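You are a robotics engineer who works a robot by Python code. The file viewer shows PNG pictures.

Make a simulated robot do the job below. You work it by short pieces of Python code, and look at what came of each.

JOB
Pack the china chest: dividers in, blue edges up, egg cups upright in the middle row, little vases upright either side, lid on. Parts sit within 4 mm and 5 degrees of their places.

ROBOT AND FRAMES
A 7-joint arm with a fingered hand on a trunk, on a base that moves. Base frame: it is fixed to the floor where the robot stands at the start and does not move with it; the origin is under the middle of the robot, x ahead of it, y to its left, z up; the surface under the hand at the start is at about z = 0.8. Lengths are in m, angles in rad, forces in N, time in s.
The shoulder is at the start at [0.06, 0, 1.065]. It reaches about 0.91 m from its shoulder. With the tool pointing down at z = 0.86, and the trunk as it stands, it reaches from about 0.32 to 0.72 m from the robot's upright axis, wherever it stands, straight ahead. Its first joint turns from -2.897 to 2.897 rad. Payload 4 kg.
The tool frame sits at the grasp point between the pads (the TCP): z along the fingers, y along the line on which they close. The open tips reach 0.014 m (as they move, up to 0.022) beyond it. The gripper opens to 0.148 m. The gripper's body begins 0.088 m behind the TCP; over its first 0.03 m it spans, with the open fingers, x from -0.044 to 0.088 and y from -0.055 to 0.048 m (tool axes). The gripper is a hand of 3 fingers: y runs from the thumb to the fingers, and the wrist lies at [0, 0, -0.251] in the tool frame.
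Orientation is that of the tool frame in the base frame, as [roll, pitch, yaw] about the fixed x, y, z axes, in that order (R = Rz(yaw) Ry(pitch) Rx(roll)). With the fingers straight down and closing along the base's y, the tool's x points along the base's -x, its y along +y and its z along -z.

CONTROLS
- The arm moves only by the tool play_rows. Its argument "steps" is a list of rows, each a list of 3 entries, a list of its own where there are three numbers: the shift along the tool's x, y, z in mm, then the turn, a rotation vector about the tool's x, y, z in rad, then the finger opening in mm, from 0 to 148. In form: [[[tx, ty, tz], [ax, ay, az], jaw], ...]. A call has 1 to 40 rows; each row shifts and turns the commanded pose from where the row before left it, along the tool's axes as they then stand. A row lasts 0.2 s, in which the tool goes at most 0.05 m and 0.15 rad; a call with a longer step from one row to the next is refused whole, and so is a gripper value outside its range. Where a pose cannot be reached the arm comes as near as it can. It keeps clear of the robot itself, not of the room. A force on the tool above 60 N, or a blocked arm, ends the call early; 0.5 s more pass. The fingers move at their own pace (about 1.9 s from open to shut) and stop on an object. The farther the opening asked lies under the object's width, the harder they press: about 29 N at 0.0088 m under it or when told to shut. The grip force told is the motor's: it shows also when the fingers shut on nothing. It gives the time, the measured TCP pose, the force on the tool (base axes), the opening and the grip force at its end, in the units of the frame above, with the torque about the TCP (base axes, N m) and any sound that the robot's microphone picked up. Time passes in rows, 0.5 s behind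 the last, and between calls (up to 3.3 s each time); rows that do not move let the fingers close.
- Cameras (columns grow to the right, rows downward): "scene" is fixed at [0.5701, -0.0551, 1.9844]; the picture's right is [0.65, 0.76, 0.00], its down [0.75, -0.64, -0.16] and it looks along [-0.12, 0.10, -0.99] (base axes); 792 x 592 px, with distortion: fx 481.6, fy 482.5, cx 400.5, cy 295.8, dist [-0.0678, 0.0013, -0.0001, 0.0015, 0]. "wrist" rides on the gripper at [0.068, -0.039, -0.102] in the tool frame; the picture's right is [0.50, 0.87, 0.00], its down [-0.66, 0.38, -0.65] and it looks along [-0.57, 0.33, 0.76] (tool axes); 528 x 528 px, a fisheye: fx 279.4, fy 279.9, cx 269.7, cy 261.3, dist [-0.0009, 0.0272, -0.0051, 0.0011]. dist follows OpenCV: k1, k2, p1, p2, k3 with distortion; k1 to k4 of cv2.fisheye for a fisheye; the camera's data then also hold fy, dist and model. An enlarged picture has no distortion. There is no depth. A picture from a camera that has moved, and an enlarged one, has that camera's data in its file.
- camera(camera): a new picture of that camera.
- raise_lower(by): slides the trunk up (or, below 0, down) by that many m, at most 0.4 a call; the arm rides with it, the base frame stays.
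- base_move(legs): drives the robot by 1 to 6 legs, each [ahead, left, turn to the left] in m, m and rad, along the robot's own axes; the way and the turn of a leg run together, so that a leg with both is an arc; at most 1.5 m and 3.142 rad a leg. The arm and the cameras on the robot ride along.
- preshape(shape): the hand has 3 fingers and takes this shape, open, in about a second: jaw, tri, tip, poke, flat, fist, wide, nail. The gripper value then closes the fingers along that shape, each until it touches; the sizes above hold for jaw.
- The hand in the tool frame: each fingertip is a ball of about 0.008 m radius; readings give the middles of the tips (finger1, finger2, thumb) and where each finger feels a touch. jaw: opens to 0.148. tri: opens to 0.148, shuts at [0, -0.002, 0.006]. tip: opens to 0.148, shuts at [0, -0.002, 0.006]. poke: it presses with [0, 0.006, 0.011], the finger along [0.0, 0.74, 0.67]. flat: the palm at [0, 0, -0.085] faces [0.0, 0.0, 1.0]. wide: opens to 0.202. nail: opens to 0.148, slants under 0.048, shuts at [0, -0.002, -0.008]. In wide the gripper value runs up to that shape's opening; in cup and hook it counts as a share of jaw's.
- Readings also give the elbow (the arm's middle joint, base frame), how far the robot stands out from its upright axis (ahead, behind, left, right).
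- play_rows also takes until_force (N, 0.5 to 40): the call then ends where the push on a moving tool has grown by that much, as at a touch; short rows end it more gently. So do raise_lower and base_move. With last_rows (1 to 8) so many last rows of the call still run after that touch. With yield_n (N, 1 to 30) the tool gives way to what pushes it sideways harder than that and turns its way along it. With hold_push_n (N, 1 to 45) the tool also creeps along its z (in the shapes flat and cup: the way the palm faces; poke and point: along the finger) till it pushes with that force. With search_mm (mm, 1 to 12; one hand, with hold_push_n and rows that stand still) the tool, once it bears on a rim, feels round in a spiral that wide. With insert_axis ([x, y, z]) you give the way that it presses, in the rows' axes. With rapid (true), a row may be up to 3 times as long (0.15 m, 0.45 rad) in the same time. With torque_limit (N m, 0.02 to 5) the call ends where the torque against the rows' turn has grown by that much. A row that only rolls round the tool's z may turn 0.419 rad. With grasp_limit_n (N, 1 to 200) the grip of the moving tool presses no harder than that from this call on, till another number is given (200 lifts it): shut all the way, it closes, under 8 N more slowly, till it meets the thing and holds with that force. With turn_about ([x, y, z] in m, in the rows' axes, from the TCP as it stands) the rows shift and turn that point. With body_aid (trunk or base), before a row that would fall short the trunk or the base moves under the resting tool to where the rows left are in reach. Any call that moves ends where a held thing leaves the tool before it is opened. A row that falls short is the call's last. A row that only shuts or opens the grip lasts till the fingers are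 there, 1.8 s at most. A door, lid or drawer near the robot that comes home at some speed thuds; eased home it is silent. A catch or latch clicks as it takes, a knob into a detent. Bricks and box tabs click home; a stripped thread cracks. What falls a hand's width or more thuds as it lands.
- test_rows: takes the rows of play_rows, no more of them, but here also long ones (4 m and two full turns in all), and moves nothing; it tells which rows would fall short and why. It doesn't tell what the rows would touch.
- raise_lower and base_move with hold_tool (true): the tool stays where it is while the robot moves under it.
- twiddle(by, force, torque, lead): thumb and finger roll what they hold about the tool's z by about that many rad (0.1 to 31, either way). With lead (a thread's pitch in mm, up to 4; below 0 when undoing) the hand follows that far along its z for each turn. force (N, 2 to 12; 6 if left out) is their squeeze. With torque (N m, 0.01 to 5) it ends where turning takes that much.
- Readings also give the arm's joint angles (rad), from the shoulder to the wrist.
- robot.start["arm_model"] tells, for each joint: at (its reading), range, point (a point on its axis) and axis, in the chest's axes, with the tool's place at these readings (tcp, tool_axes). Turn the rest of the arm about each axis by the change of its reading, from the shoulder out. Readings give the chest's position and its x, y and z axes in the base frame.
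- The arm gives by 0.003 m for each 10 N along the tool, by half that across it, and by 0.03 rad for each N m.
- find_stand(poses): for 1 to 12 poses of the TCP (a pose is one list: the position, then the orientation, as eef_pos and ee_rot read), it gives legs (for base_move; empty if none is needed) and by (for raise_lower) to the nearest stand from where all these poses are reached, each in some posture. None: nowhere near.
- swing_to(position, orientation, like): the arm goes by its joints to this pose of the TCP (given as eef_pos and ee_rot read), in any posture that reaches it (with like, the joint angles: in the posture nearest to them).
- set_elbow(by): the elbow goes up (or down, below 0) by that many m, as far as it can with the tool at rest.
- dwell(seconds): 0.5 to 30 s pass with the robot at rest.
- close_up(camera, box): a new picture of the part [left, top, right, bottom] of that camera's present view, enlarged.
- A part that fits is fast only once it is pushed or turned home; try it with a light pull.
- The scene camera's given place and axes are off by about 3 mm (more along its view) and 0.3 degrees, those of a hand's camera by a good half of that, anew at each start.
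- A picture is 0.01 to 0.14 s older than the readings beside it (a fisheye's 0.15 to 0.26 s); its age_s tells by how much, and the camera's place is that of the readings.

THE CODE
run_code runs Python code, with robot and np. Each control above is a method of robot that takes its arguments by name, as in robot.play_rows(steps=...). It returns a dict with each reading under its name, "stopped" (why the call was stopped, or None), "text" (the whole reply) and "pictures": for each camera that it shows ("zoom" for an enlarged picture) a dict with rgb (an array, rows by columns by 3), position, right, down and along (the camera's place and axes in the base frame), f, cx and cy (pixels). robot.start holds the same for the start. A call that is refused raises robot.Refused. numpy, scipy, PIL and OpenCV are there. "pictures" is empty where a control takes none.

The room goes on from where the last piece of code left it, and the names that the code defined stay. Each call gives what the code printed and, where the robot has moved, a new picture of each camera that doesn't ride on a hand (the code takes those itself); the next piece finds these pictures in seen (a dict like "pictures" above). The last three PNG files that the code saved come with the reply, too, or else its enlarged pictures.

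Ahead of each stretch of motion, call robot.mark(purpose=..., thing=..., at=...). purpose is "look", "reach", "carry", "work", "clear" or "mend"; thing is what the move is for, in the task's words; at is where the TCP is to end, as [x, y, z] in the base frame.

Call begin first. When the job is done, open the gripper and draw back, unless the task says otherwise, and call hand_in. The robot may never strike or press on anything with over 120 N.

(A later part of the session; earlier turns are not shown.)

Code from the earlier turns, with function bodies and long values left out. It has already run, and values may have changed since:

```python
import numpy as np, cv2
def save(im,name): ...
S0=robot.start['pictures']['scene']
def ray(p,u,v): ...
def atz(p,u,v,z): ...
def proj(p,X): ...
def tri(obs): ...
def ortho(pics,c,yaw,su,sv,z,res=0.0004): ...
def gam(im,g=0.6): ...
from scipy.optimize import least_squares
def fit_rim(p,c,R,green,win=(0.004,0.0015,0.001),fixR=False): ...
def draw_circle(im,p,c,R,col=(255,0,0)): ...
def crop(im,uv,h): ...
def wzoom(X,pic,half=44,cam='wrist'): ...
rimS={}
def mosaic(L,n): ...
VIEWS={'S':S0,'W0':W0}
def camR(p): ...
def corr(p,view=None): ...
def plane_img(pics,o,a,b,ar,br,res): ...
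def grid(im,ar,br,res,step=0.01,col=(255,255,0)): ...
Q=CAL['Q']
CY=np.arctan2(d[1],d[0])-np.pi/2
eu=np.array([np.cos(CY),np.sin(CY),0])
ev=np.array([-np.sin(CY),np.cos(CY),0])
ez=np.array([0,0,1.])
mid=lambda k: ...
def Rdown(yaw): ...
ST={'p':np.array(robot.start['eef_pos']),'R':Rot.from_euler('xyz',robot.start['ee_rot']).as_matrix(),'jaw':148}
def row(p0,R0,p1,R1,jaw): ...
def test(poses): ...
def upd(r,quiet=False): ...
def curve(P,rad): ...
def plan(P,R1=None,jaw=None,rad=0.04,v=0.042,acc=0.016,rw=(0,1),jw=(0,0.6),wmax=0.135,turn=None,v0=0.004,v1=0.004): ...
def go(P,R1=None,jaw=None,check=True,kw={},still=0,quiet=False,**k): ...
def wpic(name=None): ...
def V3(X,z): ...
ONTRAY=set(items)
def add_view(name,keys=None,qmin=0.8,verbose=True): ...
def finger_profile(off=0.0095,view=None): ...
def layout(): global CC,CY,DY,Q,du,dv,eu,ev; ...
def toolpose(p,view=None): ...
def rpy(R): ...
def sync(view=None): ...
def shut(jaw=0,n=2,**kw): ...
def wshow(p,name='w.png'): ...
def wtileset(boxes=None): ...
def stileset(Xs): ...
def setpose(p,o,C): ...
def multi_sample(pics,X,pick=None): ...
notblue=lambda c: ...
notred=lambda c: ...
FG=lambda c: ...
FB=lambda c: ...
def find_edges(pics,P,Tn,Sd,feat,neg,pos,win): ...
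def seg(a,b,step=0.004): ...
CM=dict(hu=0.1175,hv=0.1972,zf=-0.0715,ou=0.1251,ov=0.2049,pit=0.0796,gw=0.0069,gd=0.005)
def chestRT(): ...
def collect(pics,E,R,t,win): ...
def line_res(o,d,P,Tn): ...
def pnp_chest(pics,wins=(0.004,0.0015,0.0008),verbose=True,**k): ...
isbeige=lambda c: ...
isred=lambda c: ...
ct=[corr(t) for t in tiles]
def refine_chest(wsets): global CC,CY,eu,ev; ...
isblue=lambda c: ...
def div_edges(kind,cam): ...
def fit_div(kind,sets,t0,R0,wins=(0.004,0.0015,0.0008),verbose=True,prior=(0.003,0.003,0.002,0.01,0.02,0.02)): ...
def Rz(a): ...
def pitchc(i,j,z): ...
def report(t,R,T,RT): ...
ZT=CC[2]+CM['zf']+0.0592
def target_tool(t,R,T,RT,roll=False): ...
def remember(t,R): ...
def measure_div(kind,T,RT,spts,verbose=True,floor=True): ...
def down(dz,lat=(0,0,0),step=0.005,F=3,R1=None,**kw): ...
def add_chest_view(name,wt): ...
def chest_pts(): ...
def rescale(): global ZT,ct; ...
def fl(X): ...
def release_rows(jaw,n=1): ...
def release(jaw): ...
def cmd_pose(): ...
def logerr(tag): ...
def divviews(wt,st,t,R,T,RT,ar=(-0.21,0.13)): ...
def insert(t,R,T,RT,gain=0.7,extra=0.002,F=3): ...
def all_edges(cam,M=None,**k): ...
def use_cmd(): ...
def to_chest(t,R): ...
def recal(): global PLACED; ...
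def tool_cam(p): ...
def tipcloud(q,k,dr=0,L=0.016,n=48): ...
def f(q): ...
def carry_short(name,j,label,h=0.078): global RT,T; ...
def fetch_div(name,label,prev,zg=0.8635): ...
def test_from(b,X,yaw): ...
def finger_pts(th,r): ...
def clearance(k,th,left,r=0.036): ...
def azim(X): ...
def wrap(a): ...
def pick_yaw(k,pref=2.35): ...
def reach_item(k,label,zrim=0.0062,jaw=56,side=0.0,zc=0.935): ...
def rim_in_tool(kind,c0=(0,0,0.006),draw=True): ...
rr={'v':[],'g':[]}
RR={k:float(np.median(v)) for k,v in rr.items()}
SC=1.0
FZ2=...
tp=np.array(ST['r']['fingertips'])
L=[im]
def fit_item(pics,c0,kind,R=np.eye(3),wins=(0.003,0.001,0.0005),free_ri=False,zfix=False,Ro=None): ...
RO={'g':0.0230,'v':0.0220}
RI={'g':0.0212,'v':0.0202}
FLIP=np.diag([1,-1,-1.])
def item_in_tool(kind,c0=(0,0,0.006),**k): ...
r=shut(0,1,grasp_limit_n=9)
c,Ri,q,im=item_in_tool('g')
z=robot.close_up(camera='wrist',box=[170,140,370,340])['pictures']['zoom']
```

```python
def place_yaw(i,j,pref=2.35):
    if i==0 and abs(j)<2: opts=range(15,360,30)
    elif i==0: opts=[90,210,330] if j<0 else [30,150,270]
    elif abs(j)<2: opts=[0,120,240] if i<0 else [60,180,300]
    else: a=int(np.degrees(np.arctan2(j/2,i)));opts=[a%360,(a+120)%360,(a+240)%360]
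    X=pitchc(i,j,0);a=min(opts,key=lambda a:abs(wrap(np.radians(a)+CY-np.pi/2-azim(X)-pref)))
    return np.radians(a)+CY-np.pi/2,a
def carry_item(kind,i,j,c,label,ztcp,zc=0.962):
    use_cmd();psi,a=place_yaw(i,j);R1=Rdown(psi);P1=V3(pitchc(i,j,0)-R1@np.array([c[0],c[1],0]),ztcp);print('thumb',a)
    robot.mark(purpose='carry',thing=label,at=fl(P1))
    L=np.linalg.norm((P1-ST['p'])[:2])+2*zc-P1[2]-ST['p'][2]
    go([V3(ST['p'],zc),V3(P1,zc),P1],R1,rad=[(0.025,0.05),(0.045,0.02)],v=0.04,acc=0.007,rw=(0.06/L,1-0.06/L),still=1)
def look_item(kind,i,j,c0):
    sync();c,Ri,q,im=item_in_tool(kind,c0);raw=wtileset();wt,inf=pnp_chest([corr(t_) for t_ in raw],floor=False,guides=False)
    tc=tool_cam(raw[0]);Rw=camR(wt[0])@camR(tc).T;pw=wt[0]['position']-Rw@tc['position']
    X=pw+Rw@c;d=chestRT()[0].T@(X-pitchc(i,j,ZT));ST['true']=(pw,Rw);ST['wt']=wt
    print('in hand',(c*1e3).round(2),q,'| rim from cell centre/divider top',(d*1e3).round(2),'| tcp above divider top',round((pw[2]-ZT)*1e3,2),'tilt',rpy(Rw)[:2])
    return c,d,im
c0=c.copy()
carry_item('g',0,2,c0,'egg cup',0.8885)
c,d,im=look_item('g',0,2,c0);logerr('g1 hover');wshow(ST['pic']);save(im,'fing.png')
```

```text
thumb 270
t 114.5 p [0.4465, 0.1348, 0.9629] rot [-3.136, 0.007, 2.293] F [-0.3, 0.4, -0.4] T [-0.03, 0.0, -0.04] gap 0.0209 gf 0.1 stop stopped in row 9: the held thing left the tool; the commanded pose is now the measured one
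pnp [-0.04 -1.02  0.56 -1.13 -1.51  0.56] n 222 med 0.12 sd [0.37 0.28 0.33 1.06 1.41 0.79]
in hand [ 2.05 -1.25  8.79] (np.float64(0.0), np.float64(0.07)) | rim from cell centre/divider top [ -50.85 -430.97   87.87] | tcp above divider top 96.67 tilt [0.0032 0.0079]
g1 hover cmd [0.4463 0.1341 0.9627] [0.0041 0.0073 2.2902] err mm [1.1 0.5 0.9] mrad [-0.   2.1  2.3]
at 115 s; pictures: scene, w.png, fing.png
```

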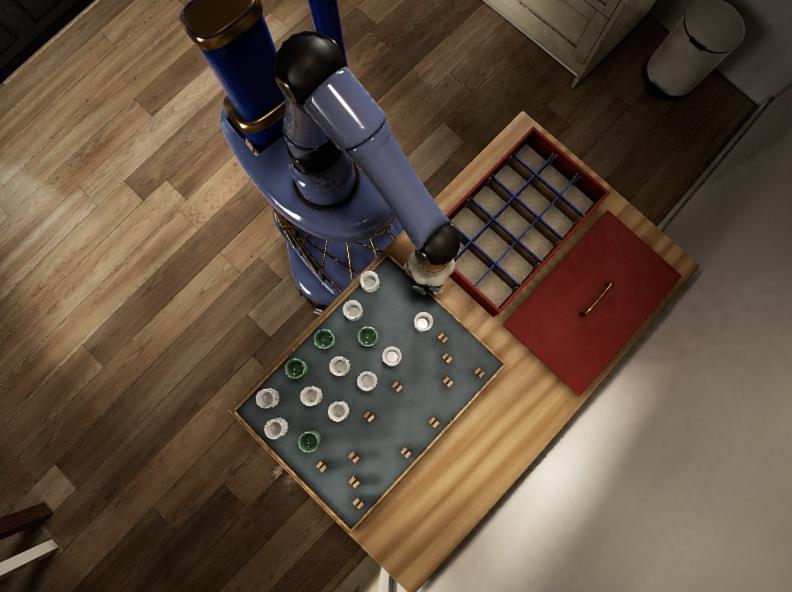

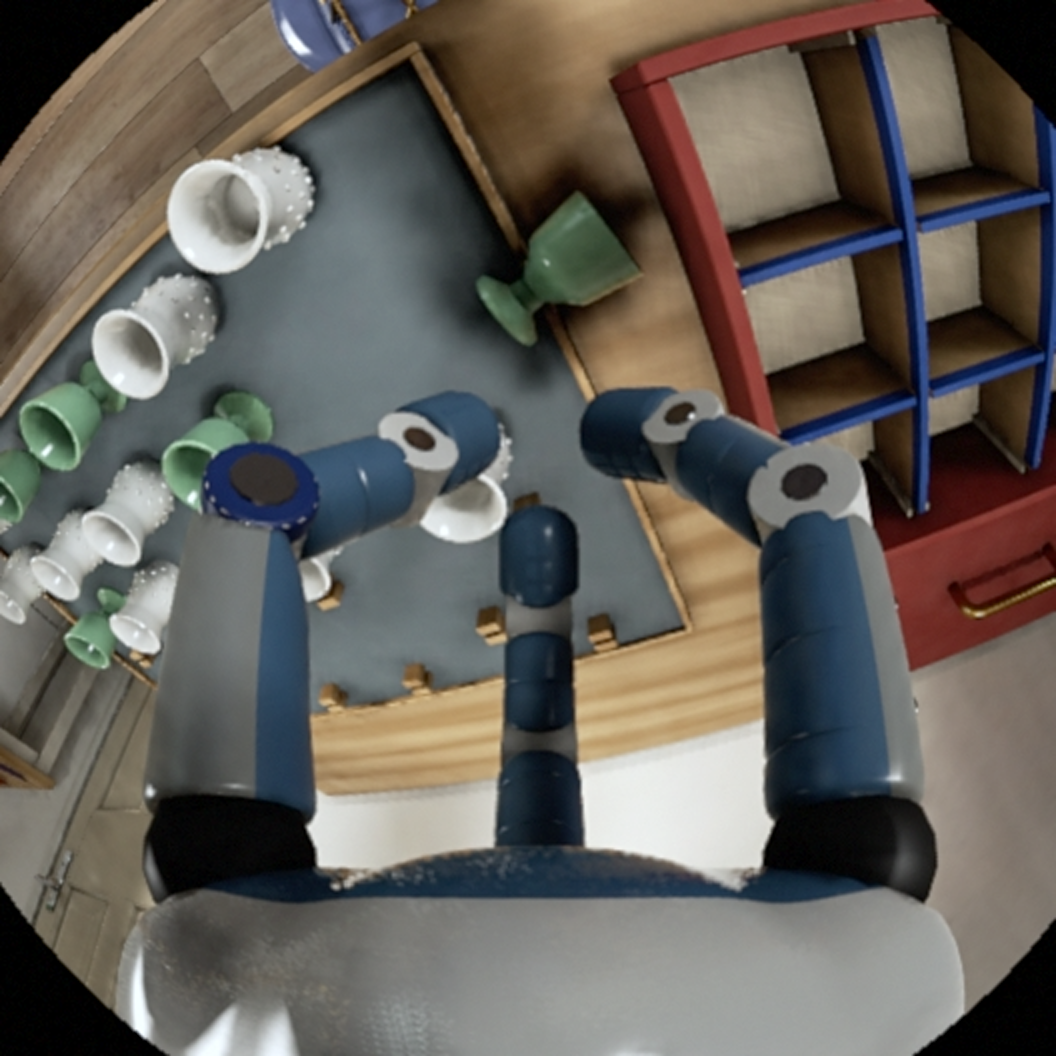

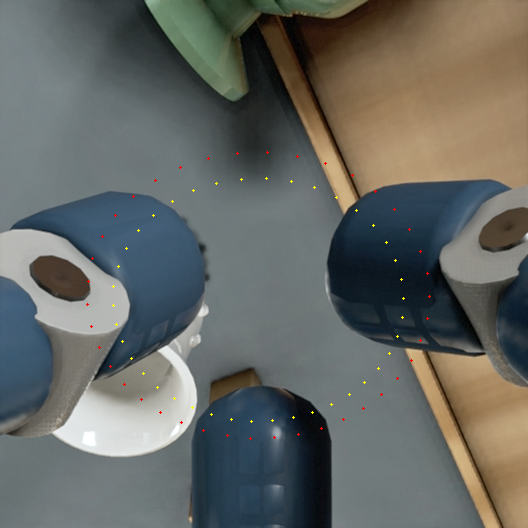

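```python
print(ST['r']['text'])
r=upd(robot.dwell(seconds=0.5));print(r['text'])
p=sync()
zs=robot.close_up(camera='scene',box=[380,250,480,325])['pictures']['zoom']
zw=robot.close_up(camera='wrist',box=[215,75,345,205])['pictures']['zoom']
save(gam(zs['rgb']),'s.png');save(cv2.resize(gam(zw['rgb']),None,fx=1.6,fy=1.6),'w.png')
```

```text
time_s: 114.5
eef_pos: [0.4465, 0.1348, 0.9629]
ee_rot: [-3.136, 0.007, 2.293]
contact_force: [-0.3, 0.4, -0.4]
wrist_torque: [-0.03, 0.0, -0.04]
finger_gap: 0.0209
gripper_force: 0.1
shape: jaw
fingertips: [[0.0166, 0.0092, 0.0054], [-0.0156, 0.0084, 0.0066], [0.0003, -0.0177, 0.0062]]
joint angles: [-0.106, 0.108, -0.044, 2.168, -0.005, 0.866, -0.656]
elbow: [0.1773, 0.123, 1.3943]
joints allow a turn about the tool's z of: [3.665, -2.269]
trunk travel left (down, up): [-0.5, 0.09]
robot x, y, heading: [0.046, 0.1113, -0.003]
stands out: [0.462, 0.334, 0.33, 0.318]
chest position: [0.0443, 0.1147, 1.0639]
chest axes: [[1.0, 0.0003, -0.0002], [-0.0003, 1.0, -0.0008], [0.0002, 0.0008, 1.0]]
stopped in row 9: the held thing left the tool; the commanded pose is now the measured one
t 115.6 p [0.4469, 0.1336, 0.9637] rot [-3.138, 0.007, 2.293] F [-0.7, -0.2, 0.3] T [0.0, 0.01, -0.02] gap 0.0 gf 8.6 stop None
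time_s: 115.6
eef_pos: [0.4469, 0.1336, 0.9637]
ee_rot: [-3.138, 0.007, 2.293]
contact_force: [-0.7, -0.2, 0.3]
mean force: [-0.2, -0.51, 0.46]
wrist_torque: [0.0, 0.01, -0.02]
finger_gap: 0.0
gripper_force: 8.6
shape: jaw
fingertips: [[0.0068, 0.0036, 0.0068], [-0.0064, 0.0032, 0.0073], [-0.0003, -0.0069, 0.0057]]
joint angles: [-0.106, 0.108, -0.044, 2.168, -0.005, 0.866, -0.658]
elbow: [0.1773, 0.123, 1.3943]
trunk travel left (down, up): [-0.5, 0.09]
robot x, y, heading: [0.046, 0.1113, -0.003]
stands out: [0.454, 0.334, 0.329, 0.318]
chest position: [0.0441, 0.114, 1.0639]
chest axes: [[1.0, 0.0002, 0.0], [-0.0002, 1.0, -0.0001], [0.0, 0.0001, 1.0]]
at 116 s; pictures: scene, s.png, w.png
```

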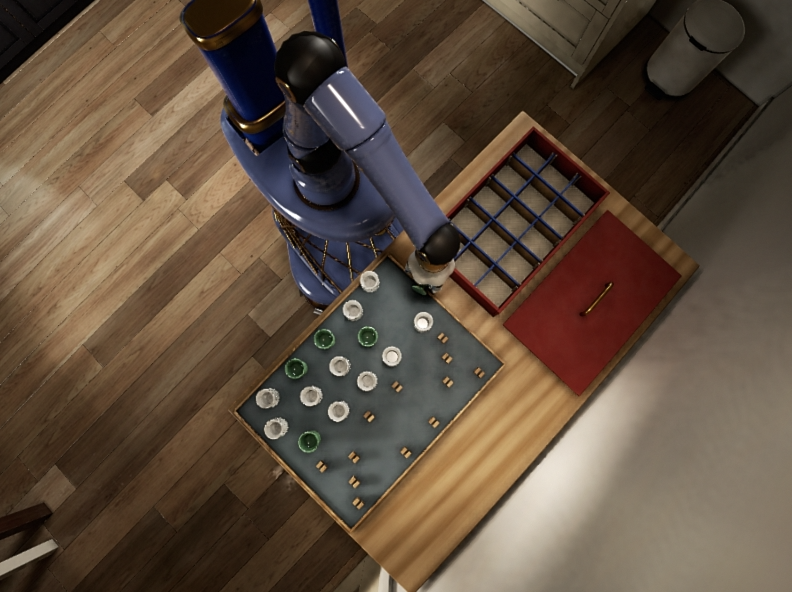

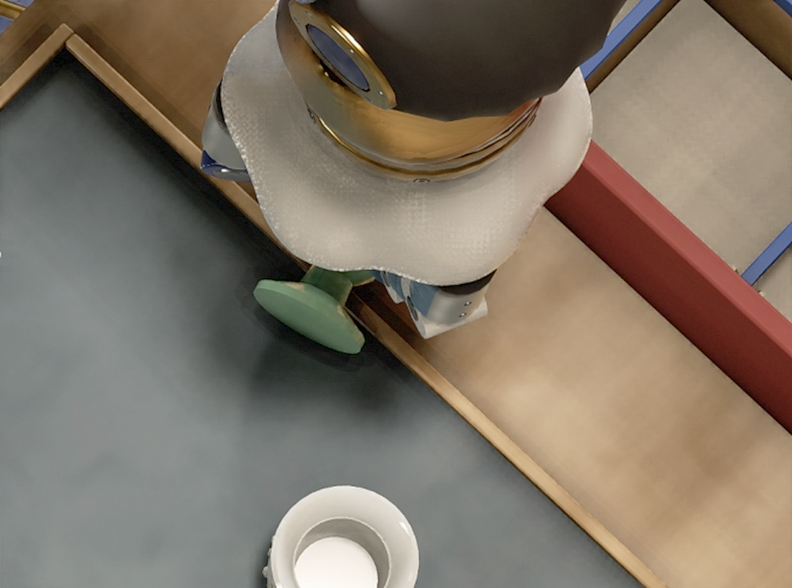

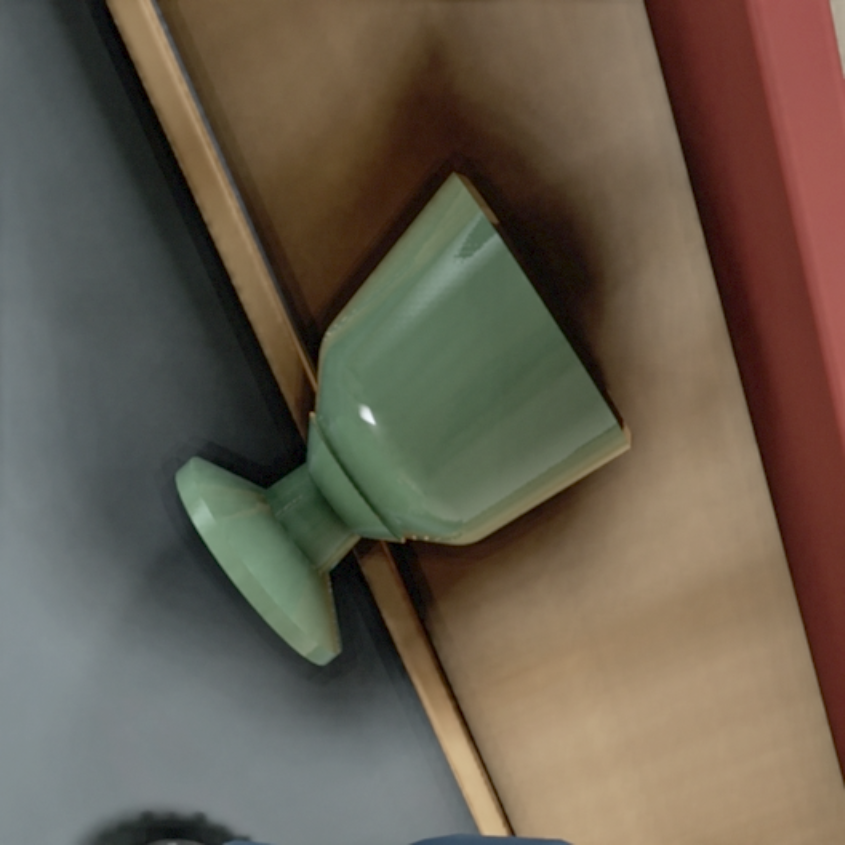

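```python
raw=wtileset();wt,inf=pnp_chest([corr(t_) for t_ in raw])
zwc=setpose(zw,wt[0]['position'],camR(wt[0]));zsc=corr(zs)
k=1.6
rimA=(457/k,173/k);rimB=(631/k,440/k);footA=(183/k,466/k);footB=(330/k,663/k)
def dist_by_width(p,a,b,R):
    o,d1=ray(p,*a);_,d2=ray(p,*b);h=np.arccos(d1@d2)/2;m=(d1+d2)/np.linalg.norm(d1+d2);return o+m*R/np.tan(h)
M=dist_by_width(zwc,rimA,rimB,0.0229);print('mouth',M.round(4))
F,e=tri([(zwc,(footA[0]+footB[0])/2,(footA[1]+footB[1])/2),(zsc,309,317)]);print('foot',F.round(4),e)
o,d1=ray(zwc,*footA);_,d2=ray(zwc,*footB);print('foot R',np.linalg.norm(F-o)*np.tan(np.arccos(d1@d2)/2))
ax=(M-F)/np.linalg.norm(M-F);print('axis',ax.round(3),np.linalg.norm(M-F),'dip',np.degrees(np.arcsin(ax[2])),'az in chest frame',np.degrees(np.arctan2(ax[1],ax[0])-CY))
Rc,tc=chestRT();print('mouth in chest frame',(Rc.T@(M-tc)).round(4),'foot',(Rc.T@(F-tc)).round(4),CM['ov'])
side=np.cross(ax,(M+F)/2-o);side/=np.linalg.norm(side)
ar=(-0.035,0.035);br=(-0.01,0.07)
save(grid(gam(plane_img([zwc],M,side,-ax,ar,br,0.0001)),ar,br,0.0001,0.005),'a.png')
save(gam(ortho(ct,(0.47,0.06),CY,0.5,0.5,0.82,0.0006)),'b.png')
print(atz(zsc,70,30,0.825),atz(zsc,640,580,0.825))
```

```text
pnp [ 0.24 -1.45  0.64 -0.46 -0.09  0.82] n 234 med 0.12 sd [0.27 0.25 0.34 0.98 1.   0.72]
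mouth [0.427  0.1692 0.8178]
foot [0.4456 0.1153 0.8287] [np.float64(0.0006213387777375134), np.float64(0.0006213387777375265)]
foot R 0.019026370966098195
axis [-0.321  0.928 -0.188] 0.058041481193307445 dip -10.838136389100127 az in chest frame 102.99872703552806
mouth in chest frame [-0.0645 -0.2328 -0.0626] foot [-0.0517 -0.2883 -0.0517] 0.20661156134341888
[0.32677223 0.11864218 0.825     ] [0.57432422 0.14075049 0.825     ]
at 116 s; pictures: a.png, b.png
```

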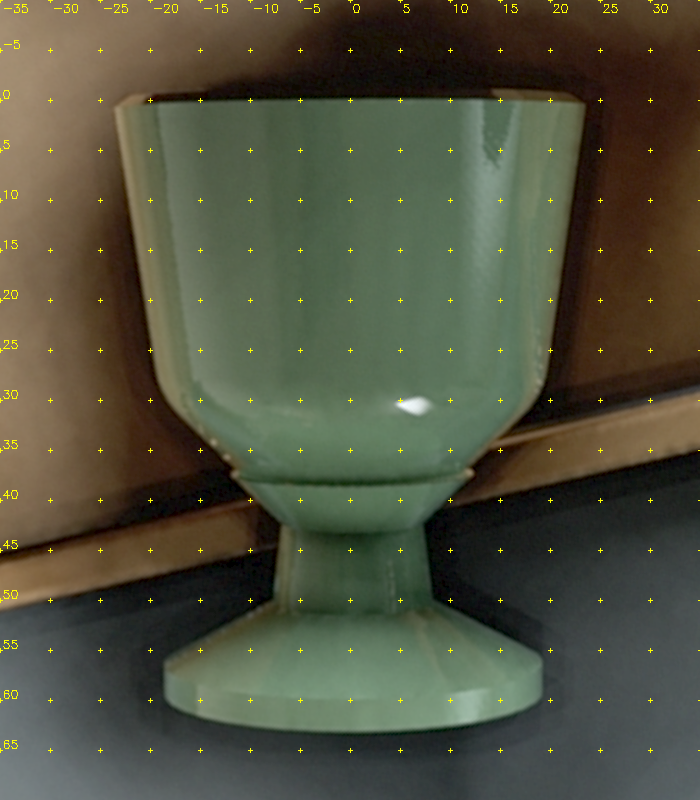

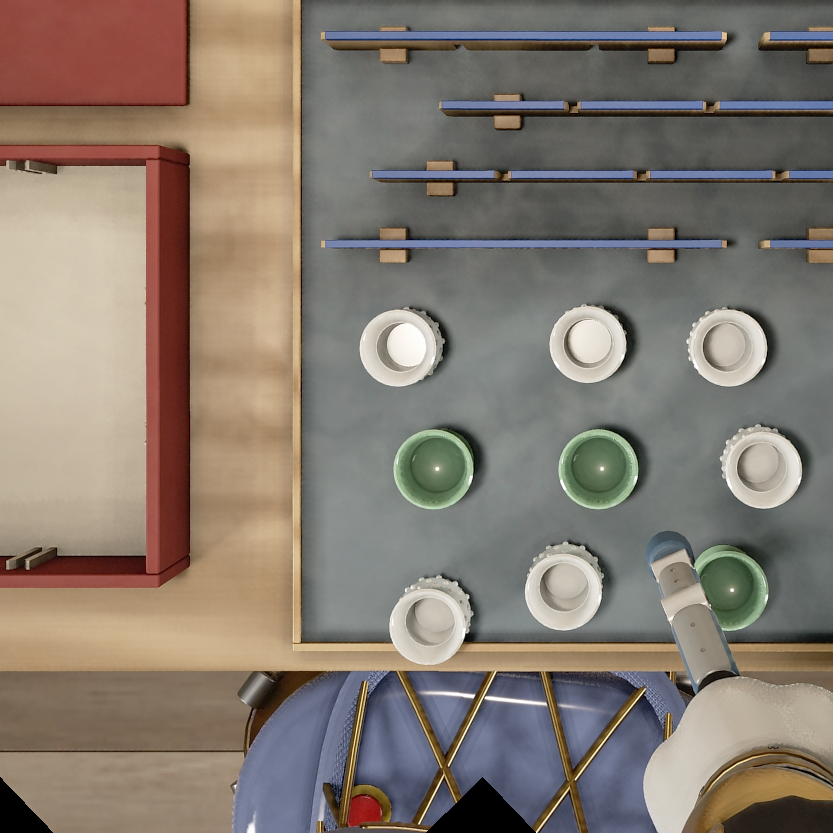

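```python
ONTRAY.discard('g1');use_cmd()
k='g2';psi,cl,a=pick_yaw(k);print(k,'thumb',a,'clearance',cl)
g=V3(Q[k],Q[k][2]+0.0022);robot.mark(purpose='reach',thing='egg cup',at=fl(g))
go([V3(g,0.945),g],psi,56,rad=[(0.08,0.04)],v=0.035,acc=0.006,rw=(0,0.75),jw=(0,0.4),still=1)
sync();c,Ri,q,im=item_in_tool('g',(0,0,0.003));print((c*1e3).round(2),q);wshow(ST['pic']);save(im,'fing.png')
```

```text
g2 thumb 200 clearance 0.011815835375428643
t 118.4 p [0.4552, -0.0526, 0.8671] rot [3.138, 0.002, 2.023] F [1.0, -0.6, 0.3] T [0.02, -0.02, 0.0] gap 0.0553 gf 0.0 stop None
[ 2.13 -0.15  4.37] (np.float64(0.79), np.float64(0.91))
at 118 s; pictures: scene, w.png, fing.png
```

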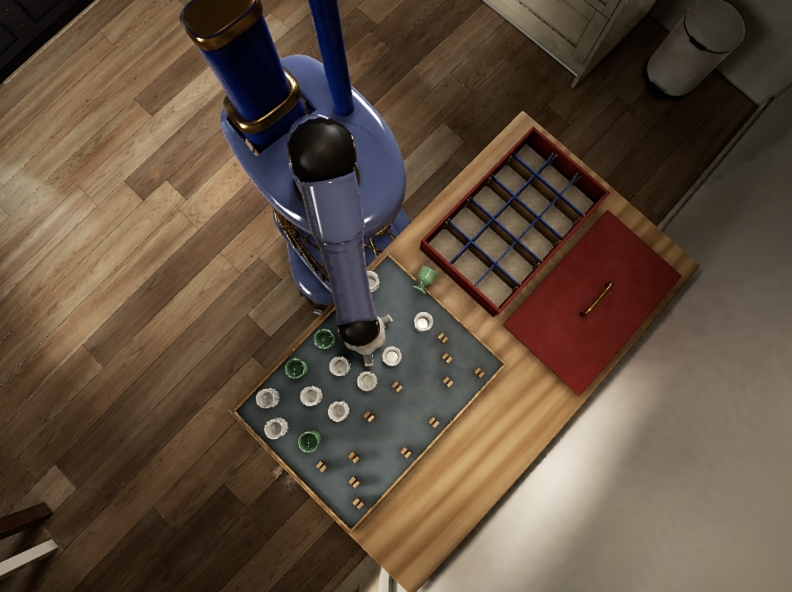

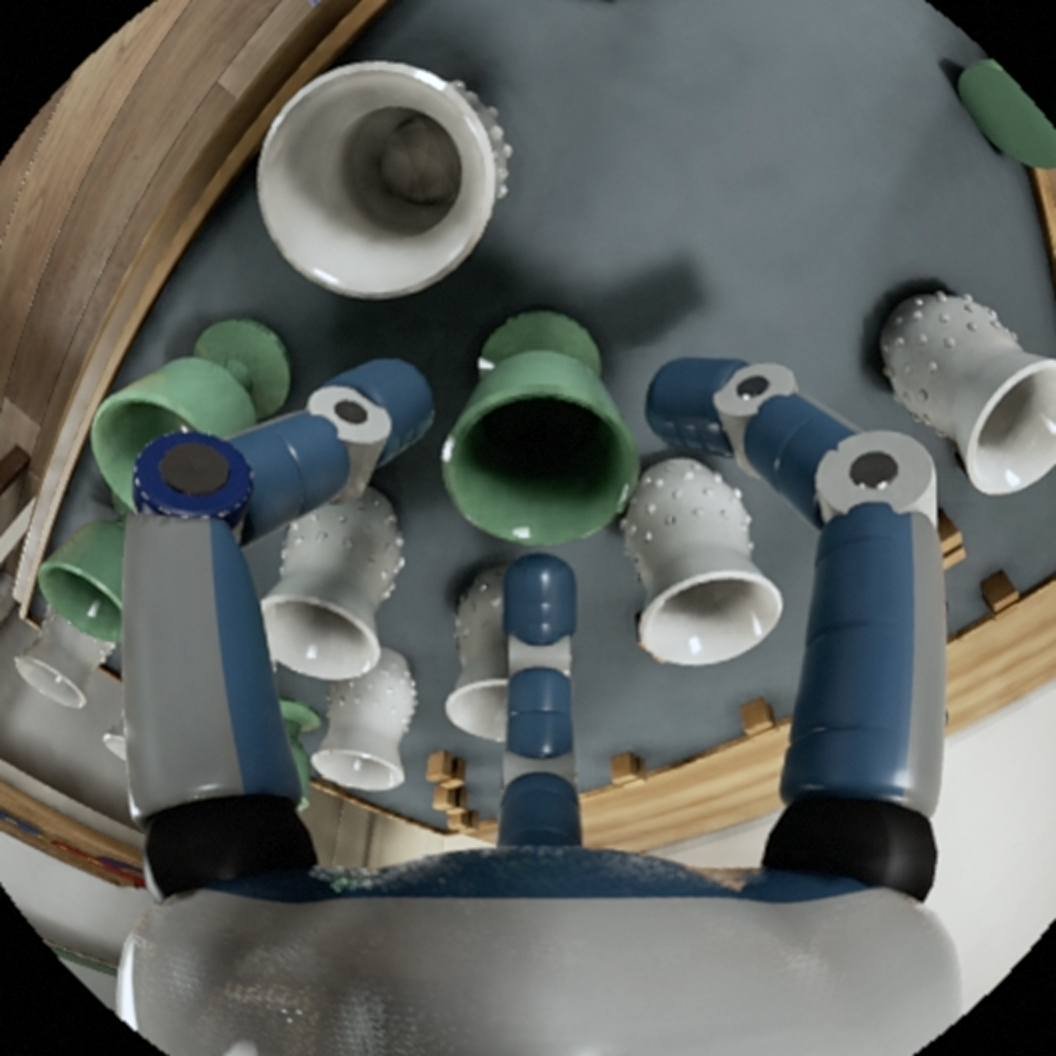

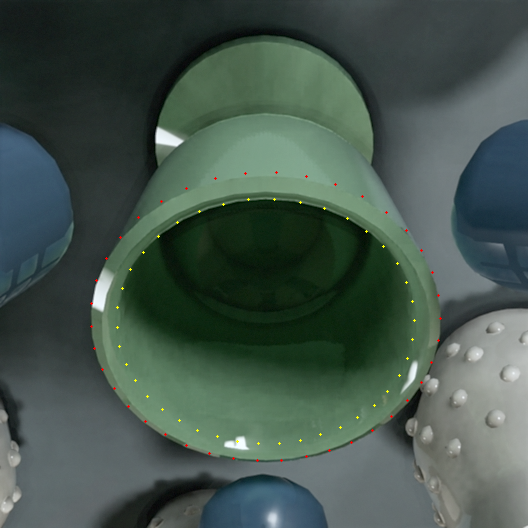

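```python
r=upd(robot.play_rows(steps=[[[0.8,-0.3,1.0],[0,0,0],0]],grasp_limit_n=15));ST['jaw']=0;print(r['fingertips']);sync()
c,Ri,q,im=item_in_tool('g',(0,0,0.002));print((c*1e3).round(2),q)
z=robot.close_up(camera='wrist',box=[170,140,370,340])['pictures']['zoom']
save(np.hstack([im,gam(z['rgb'],0.7)]),'fing.png')
```

```text
t 119.8 p [0.4534, -0.0494, 0.8658] rot [3.138, 0.002, 2.023] F [0.5, 0.2, -0.5] T [-0.03, 0.04, 0.02] gap 0.0383 gf 14.9 stop None
    touch: [[0.0194, 0.0096, 0.0043], [-0.0192, 0.0101, 0.0046], [0.0001, -0.0213, 0.0054]]
[[0.0227, 0.0142, 0.0051], [-0.0225, 0.0137, 0.0056], [-0.0002, -0.0264, 0.0064]]
[1.46 0.17 0.59] (np.float64(0.84), np.float64(0.89))
at 120 s; pictures: scene, fing.png
```

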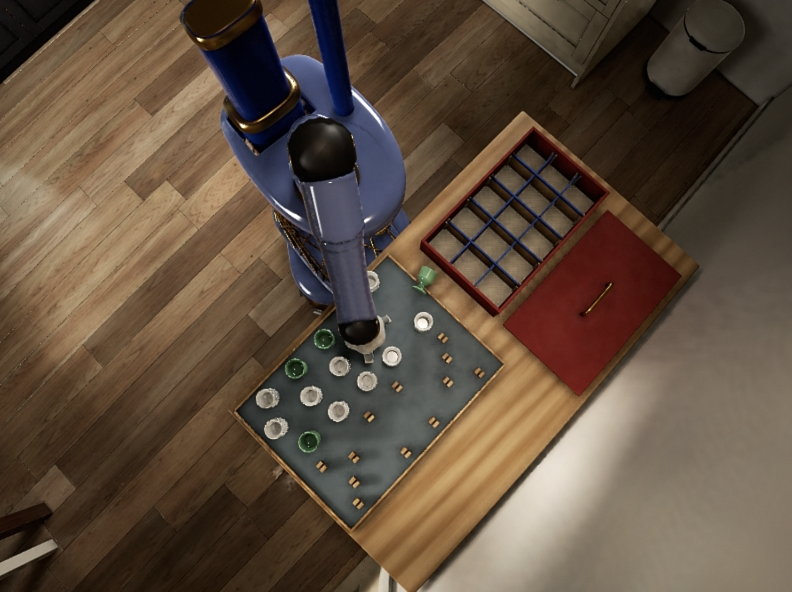

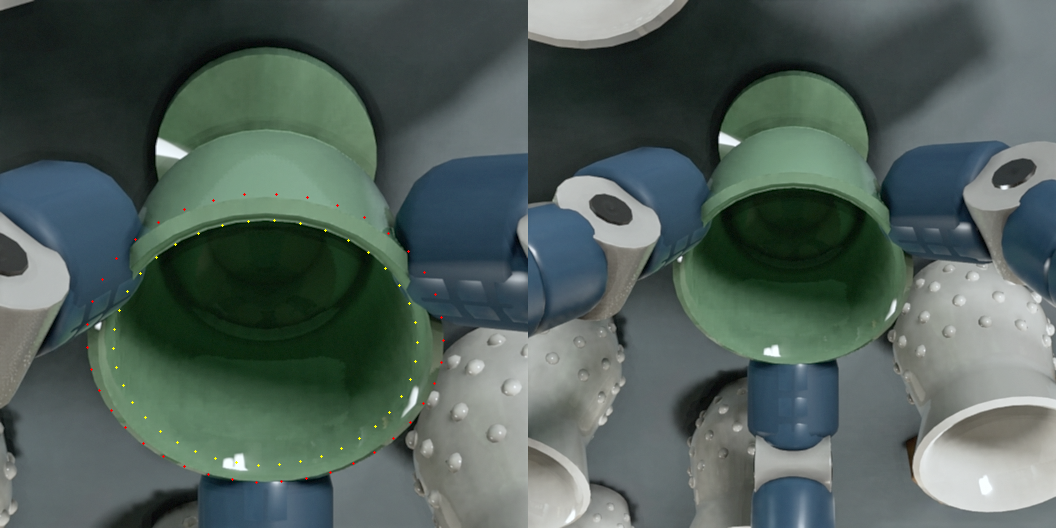

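```python
def carry_item(kind,i,j,c,label,ztcp,zc=0.958,v=0.034,acc=0.005):
    use_cmd();psi,a=place_yaw(i,j);R1=Rdown(psi);P1=V3(pitchc(i,j,0)-R1@np.array([c[0],c[1],0]),ztcp);print('thumb',a)
    robot.mark(purpose='carry',thing=label,at=fl(P1))
    L=np.linalg.norm((P1-ST['p'])[:2])+2*zc-P1[2]-ST['p'][2]
    r=go([V3(ST['p'],zc),V3(P1,zc),P1],R1,rad=[(0.025,0.05),(0.04,0.018)],v=v,acc=acc,rw=(0.06/L,1-0.06/L),still=2)
    assert r['stopped'] is None
ONTRAY.discard('g2');c0=c.copy()
carry_item('g',0,2,c0,'egg cup',0.886)
c,d,im=look_item('g',0,2,c0);logerr('g2 hover');wshow(ST['pic']);save(im,'fing.png')
```

```text
thumb 270
t 125.9 p [0.4519, 0.5666, 0.8852] rot [3.141, 0.002, -3.039] F [0.6, 0.4, -1.0] T [0.04, 0.0, 0.0] gap 0.0383 gf 15.2 stop None
    touch: [[0.0192, 0.0083, 0.0038], [-0.02, 0.0095, 0.0046], [0.0001, -0.0213, 0.0046]]
pnp [ 0.26  2.78 -1.03 -1.39  0.72  0.13] n 162 med 0.1 sd [0.17 0.26 0.13 1.28 1.2  0.74]
in hand [ 1.78 -1.03 -1.05] (np.float64(0.72), np.float64(0.78)) | rim from cell centre/divider top [ 0.68  0.36 19.97] | tcp above divider top 18.92 tilt [ 0.0019 -0.001 ]
g2 hover cmd [0.4509 0.5671 0.8861] [-0.      0.0011 -3.0359] err mm [ 0.8 -1.2  1.3] mrad [-0.8  1.2 -2.6]
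at 126 s; pictures: scene, w.png, fing.png
```

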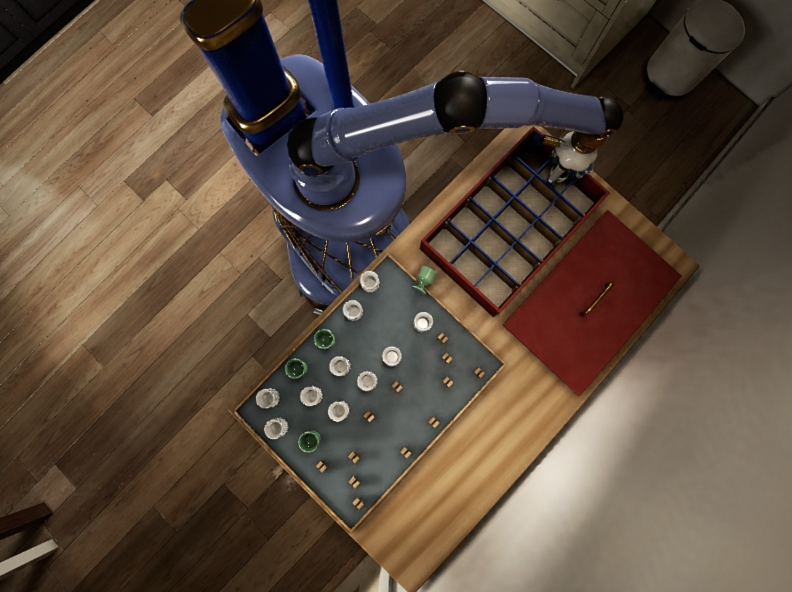

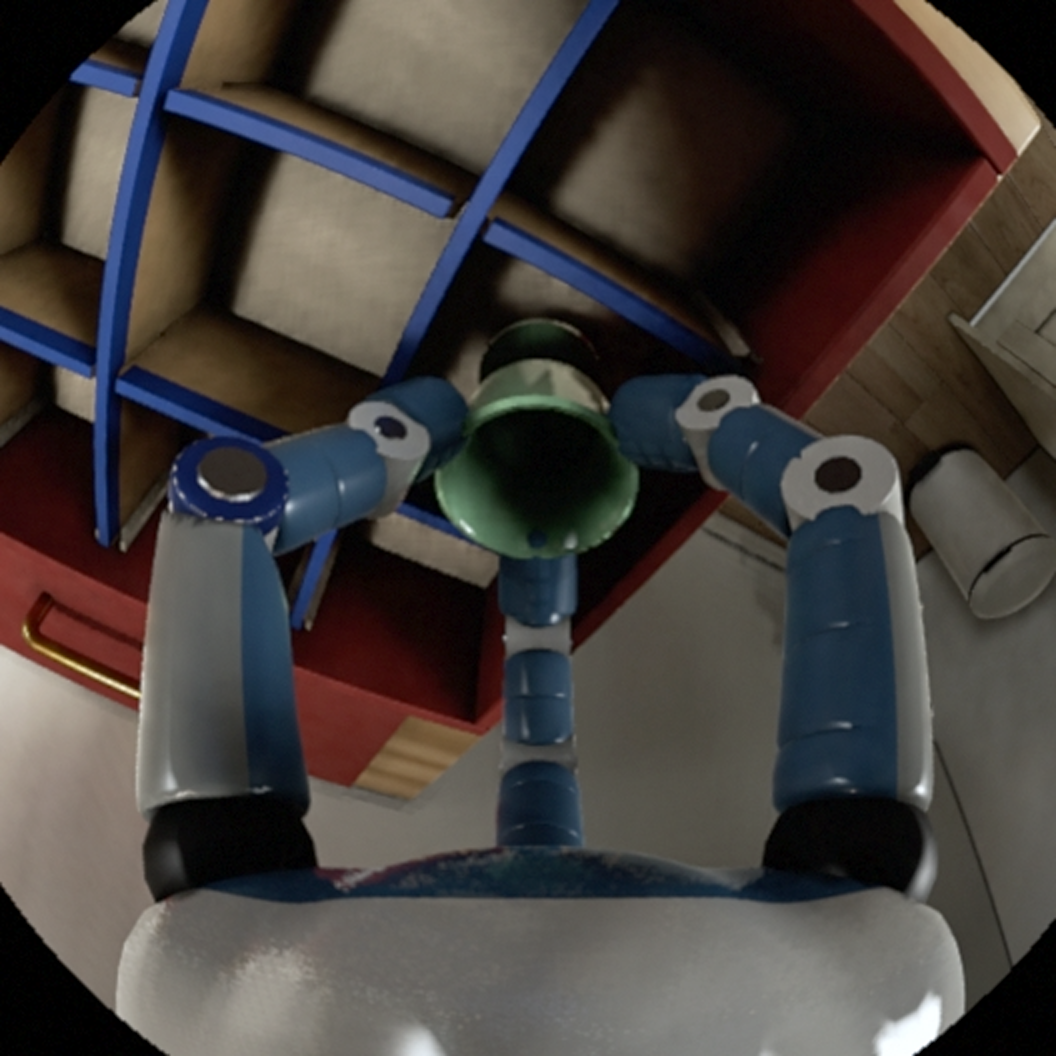

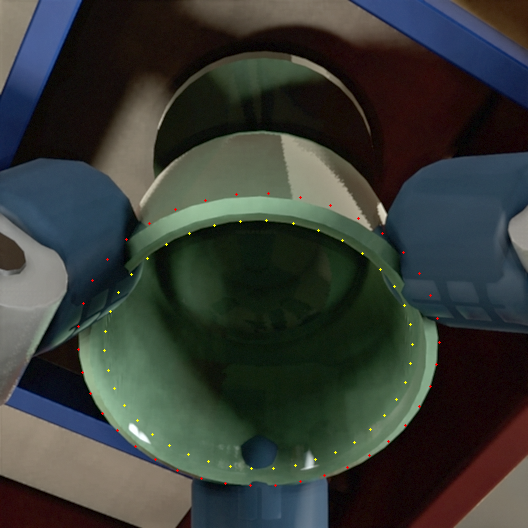

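```python
r=down(0.022,-(eu*d[0]+ev*d[1]),step=0.002,F=2.5);print(r['fingertips'])
c,d,im=look_item('g',0,2,c);wshow(ST['pic']);save(im,'fing.png')
```

```text
t 128.9 p [0.4512, 0.5672, 0.8665] rot [3.139, 0.002, -3.039] F [0.0, -0.7, 1.3] T [0.0, 0.0, 0.01] gap 0.0382 gf 14.5 stop stopped in row 11: the force on the tool changed by as much as was asked; the commanded pose now lies on the row's line, as far along as the tool got
    touch: [[0.0205, 0.01, 0.0037], [-0.0206, 0.0084, 0.0041], [-0.0002, -0.0221, 0.0052]]
[[0.0232, 0.0124, 0.0056], [-0.0236, 0.0122, 0.0049], [-0.0006, -0.028, 0.0064]]
pnp [ 1.25  1.23  0.04  0.3   6.45 -1.16] n 154 med 0.13 sd [0.19 0.19 0.16 1.37 1.62 0.9 ]
in hand [ 1.67 -1.4  -0.61] (np.float64(0.67), np.float64(0.78)) | rim from cell centre/divider top [ 0.31 -1.15 -0.4 ] | tcp above divider top -1.01 tilt [-0.0024 -0.0049]
at 129 s; pictures: scene, w.png, fing.png
```

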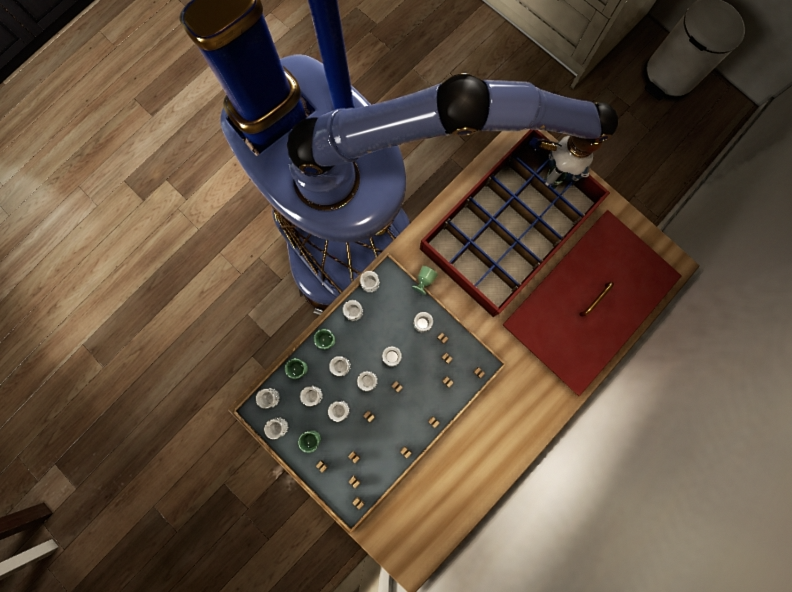

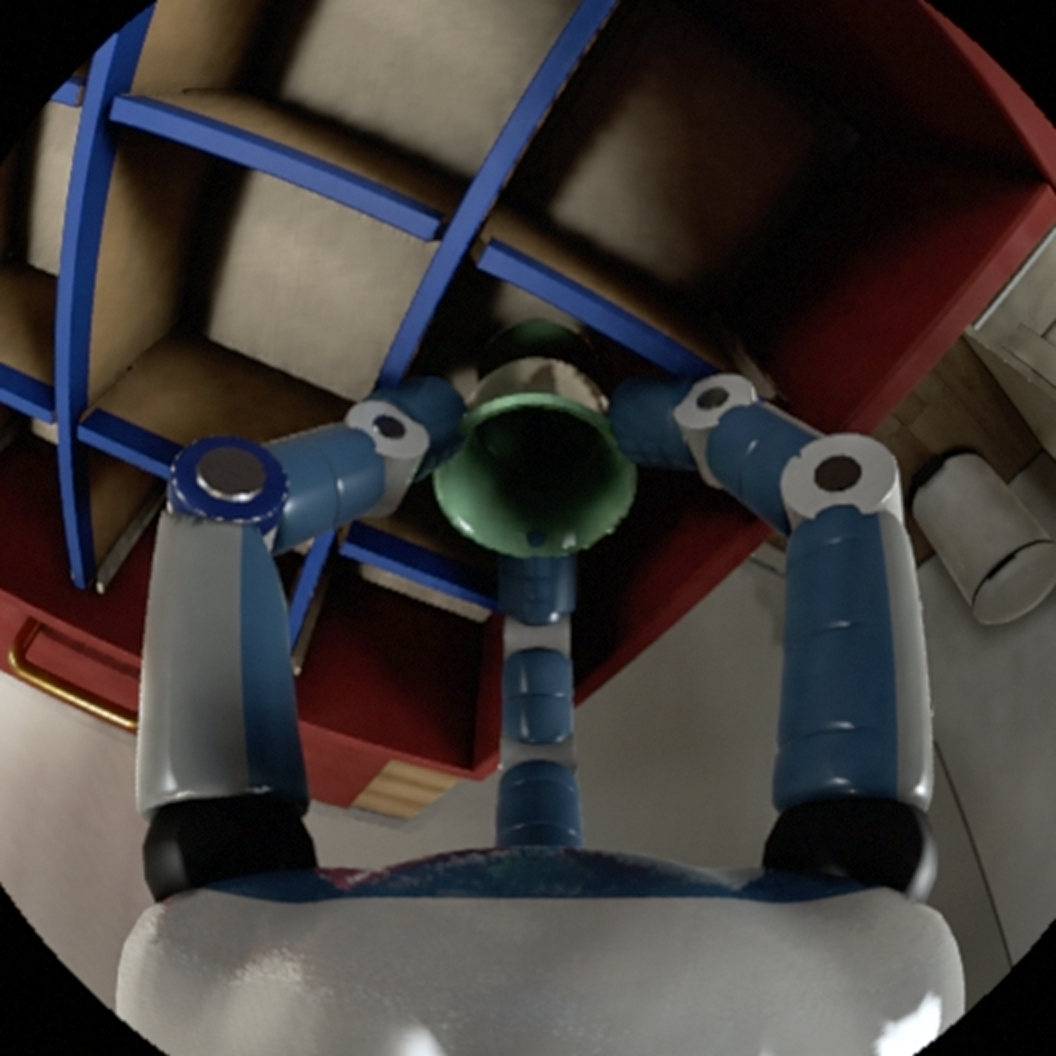

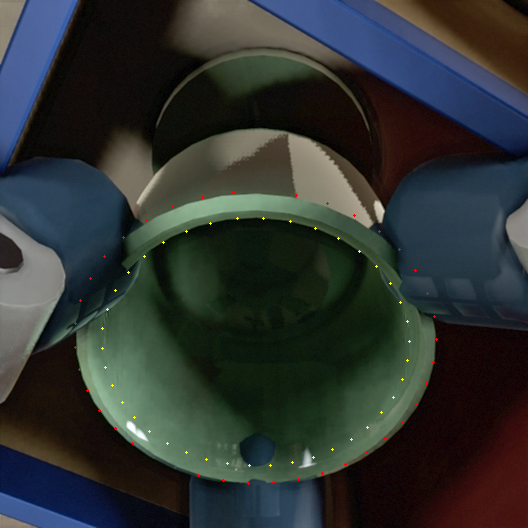

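```python
robot.mark(purpose='clear',thing='egg cup',at=fl(ST['p']+ez*0.06))
r=release(45);print(r['fingertips'])
c,d,im=look_item('g',0,2,c);save(im,'fing.png')
```

```text
t 130.2 p [0.4501, 0.5684, 0.8663] rot [3.139, 0.003, -3.039] F [0.7, 2.7, 2.5] T [0.03, -0.02, 0.0] gap 0.0441 gf 0.0 stop None
    touch: [[0.033, 0.016, 0.0016], [-0.0332, 0.0155, 0.0009], [-0.0002, -0.035, 0.0007]]
[[0.0241, 0.0136, 0.0046], [-0.0235, 0.0131, 0.0046], [0.0005, -0.0286, 0.0052]]
pnp [ 0.56  1.77 -0.63 -4.49  0.87 -1.33] n 141 med 0.08 sd [0.16 0.2  0.14 1.41 1.39 0.79]
in hand [ 1.47 -1.23 -0.86] (np.float64(0.72), np.float64(0.89)) | rim from cell centre/divider top [0.45 0.13 0.11] | tcp above divider top -0.75 tilt [ 0.0011 -0.0025]
at 130 s; pictures: scene, fing.png
```

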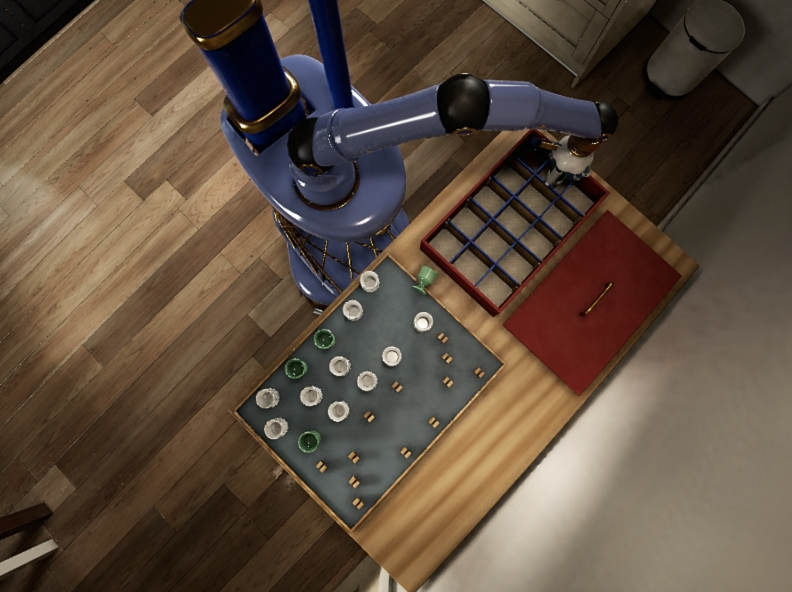

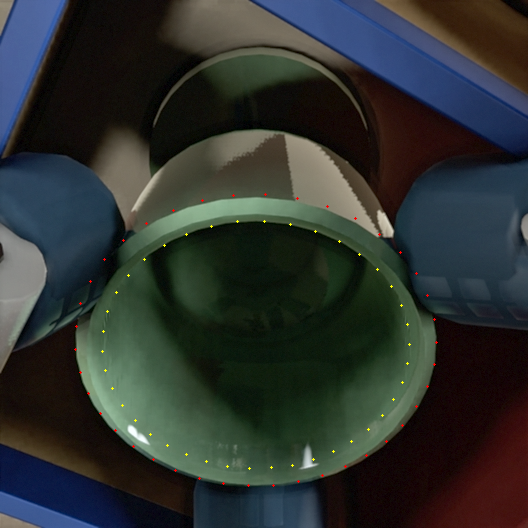

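```python
use_cmd()
Mc=np.array([0.427,0.1692,0.822]);Fc=np.array([0.4456,0.1153,0.8287]);axc=(Mc-Fc)/np.linalg.norm(Mc-Fc);azc=np.arctan2(axc[1],axc[0])
def slow_exit(n=4,step=2.5): return [[[0,0,-step*(0.6+0.25*i)],[0,0,0],float(ST['jaw'])] for i in range(n)]
def go_after_exit(P,R1,jaw,still=0,**k):
    pre=slow_exit();dz=sum(r_[0][2] for r_ in pre)/1000;ST['p']=ST['p']+ST['R'][:,2]*dz
    rows,j1=plan(P,R1,jaw,v0=0.004,**k);rows=pre+rows+[[[0,0,0],[0,0,0],j1]]*still
    assert len(rows)<=40,len(rows)
    t=robot.test_rows(steps=rows)['text'];assert t.startswith('every row'),t
    r=robot.play_rows(steps=rows);ST['jaw']=j1;return upd(r)
hov=V3(Mc-axc*0.038,0.925)
robot.mark(purpose='mend',thing='fallen egg cup',at=fl(V3(hov,0.83)))
r=go_after_exit([V3(ST['p'],0.935),V3(hov,0.935),hov],azc+np.pi/2,60,rad=[(0.035,0.06),(0.06,0.01)],v=0.04,acc=0.007,rw=(0.12,0.9),jw=(0.1,0.5),still=2)
sync();wshow(ST['pic'])
def check_cells(cells,draw=True):
    out=[];L=[]
    for i,j,kind in cells:
        z=ZT+(-0.0012 if kind=='g' else 0.0026);X=pitchc(i,j,z);t_=corr(wzoom(X,corr(S0),66,'scene'))
        c,Ri,q=fit_item([t_],X,kind,zfix=True,free_ri=True,wins=(0.005,0.0015,0.0006));d=chestRT()[0].T@(c-X)
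        print((i,j),kind,'off mm',(d[:2]*1e3).round(2),q);out.append(d)
        im=gam(t_['rgb']).copy();draw_circle(im,t_,c,RO[kind]);L.append(cv2.resize(crop(im,proj(t_,X)[0],130),(260,260)))
    if draw: save(mosaic(L,min(5,len(L))),'cells.png')
    return out
check_cells([(0,2,'g')])
```

```text
t 135.0 p [0.4392, 0.1349, 0.925] rot [3.138, 0.002, -2.808] F [0.4, 0.2, -0.2] T [-0.02, 0.04, -0.04] gap 0.0592 gf 0.1 stop None
(0, 2) g off mm [-0.17 -2.53] (np.float64(0.93), np.float64(0.93))
at 135 s; pictures: scene, w.png, cells.png
```

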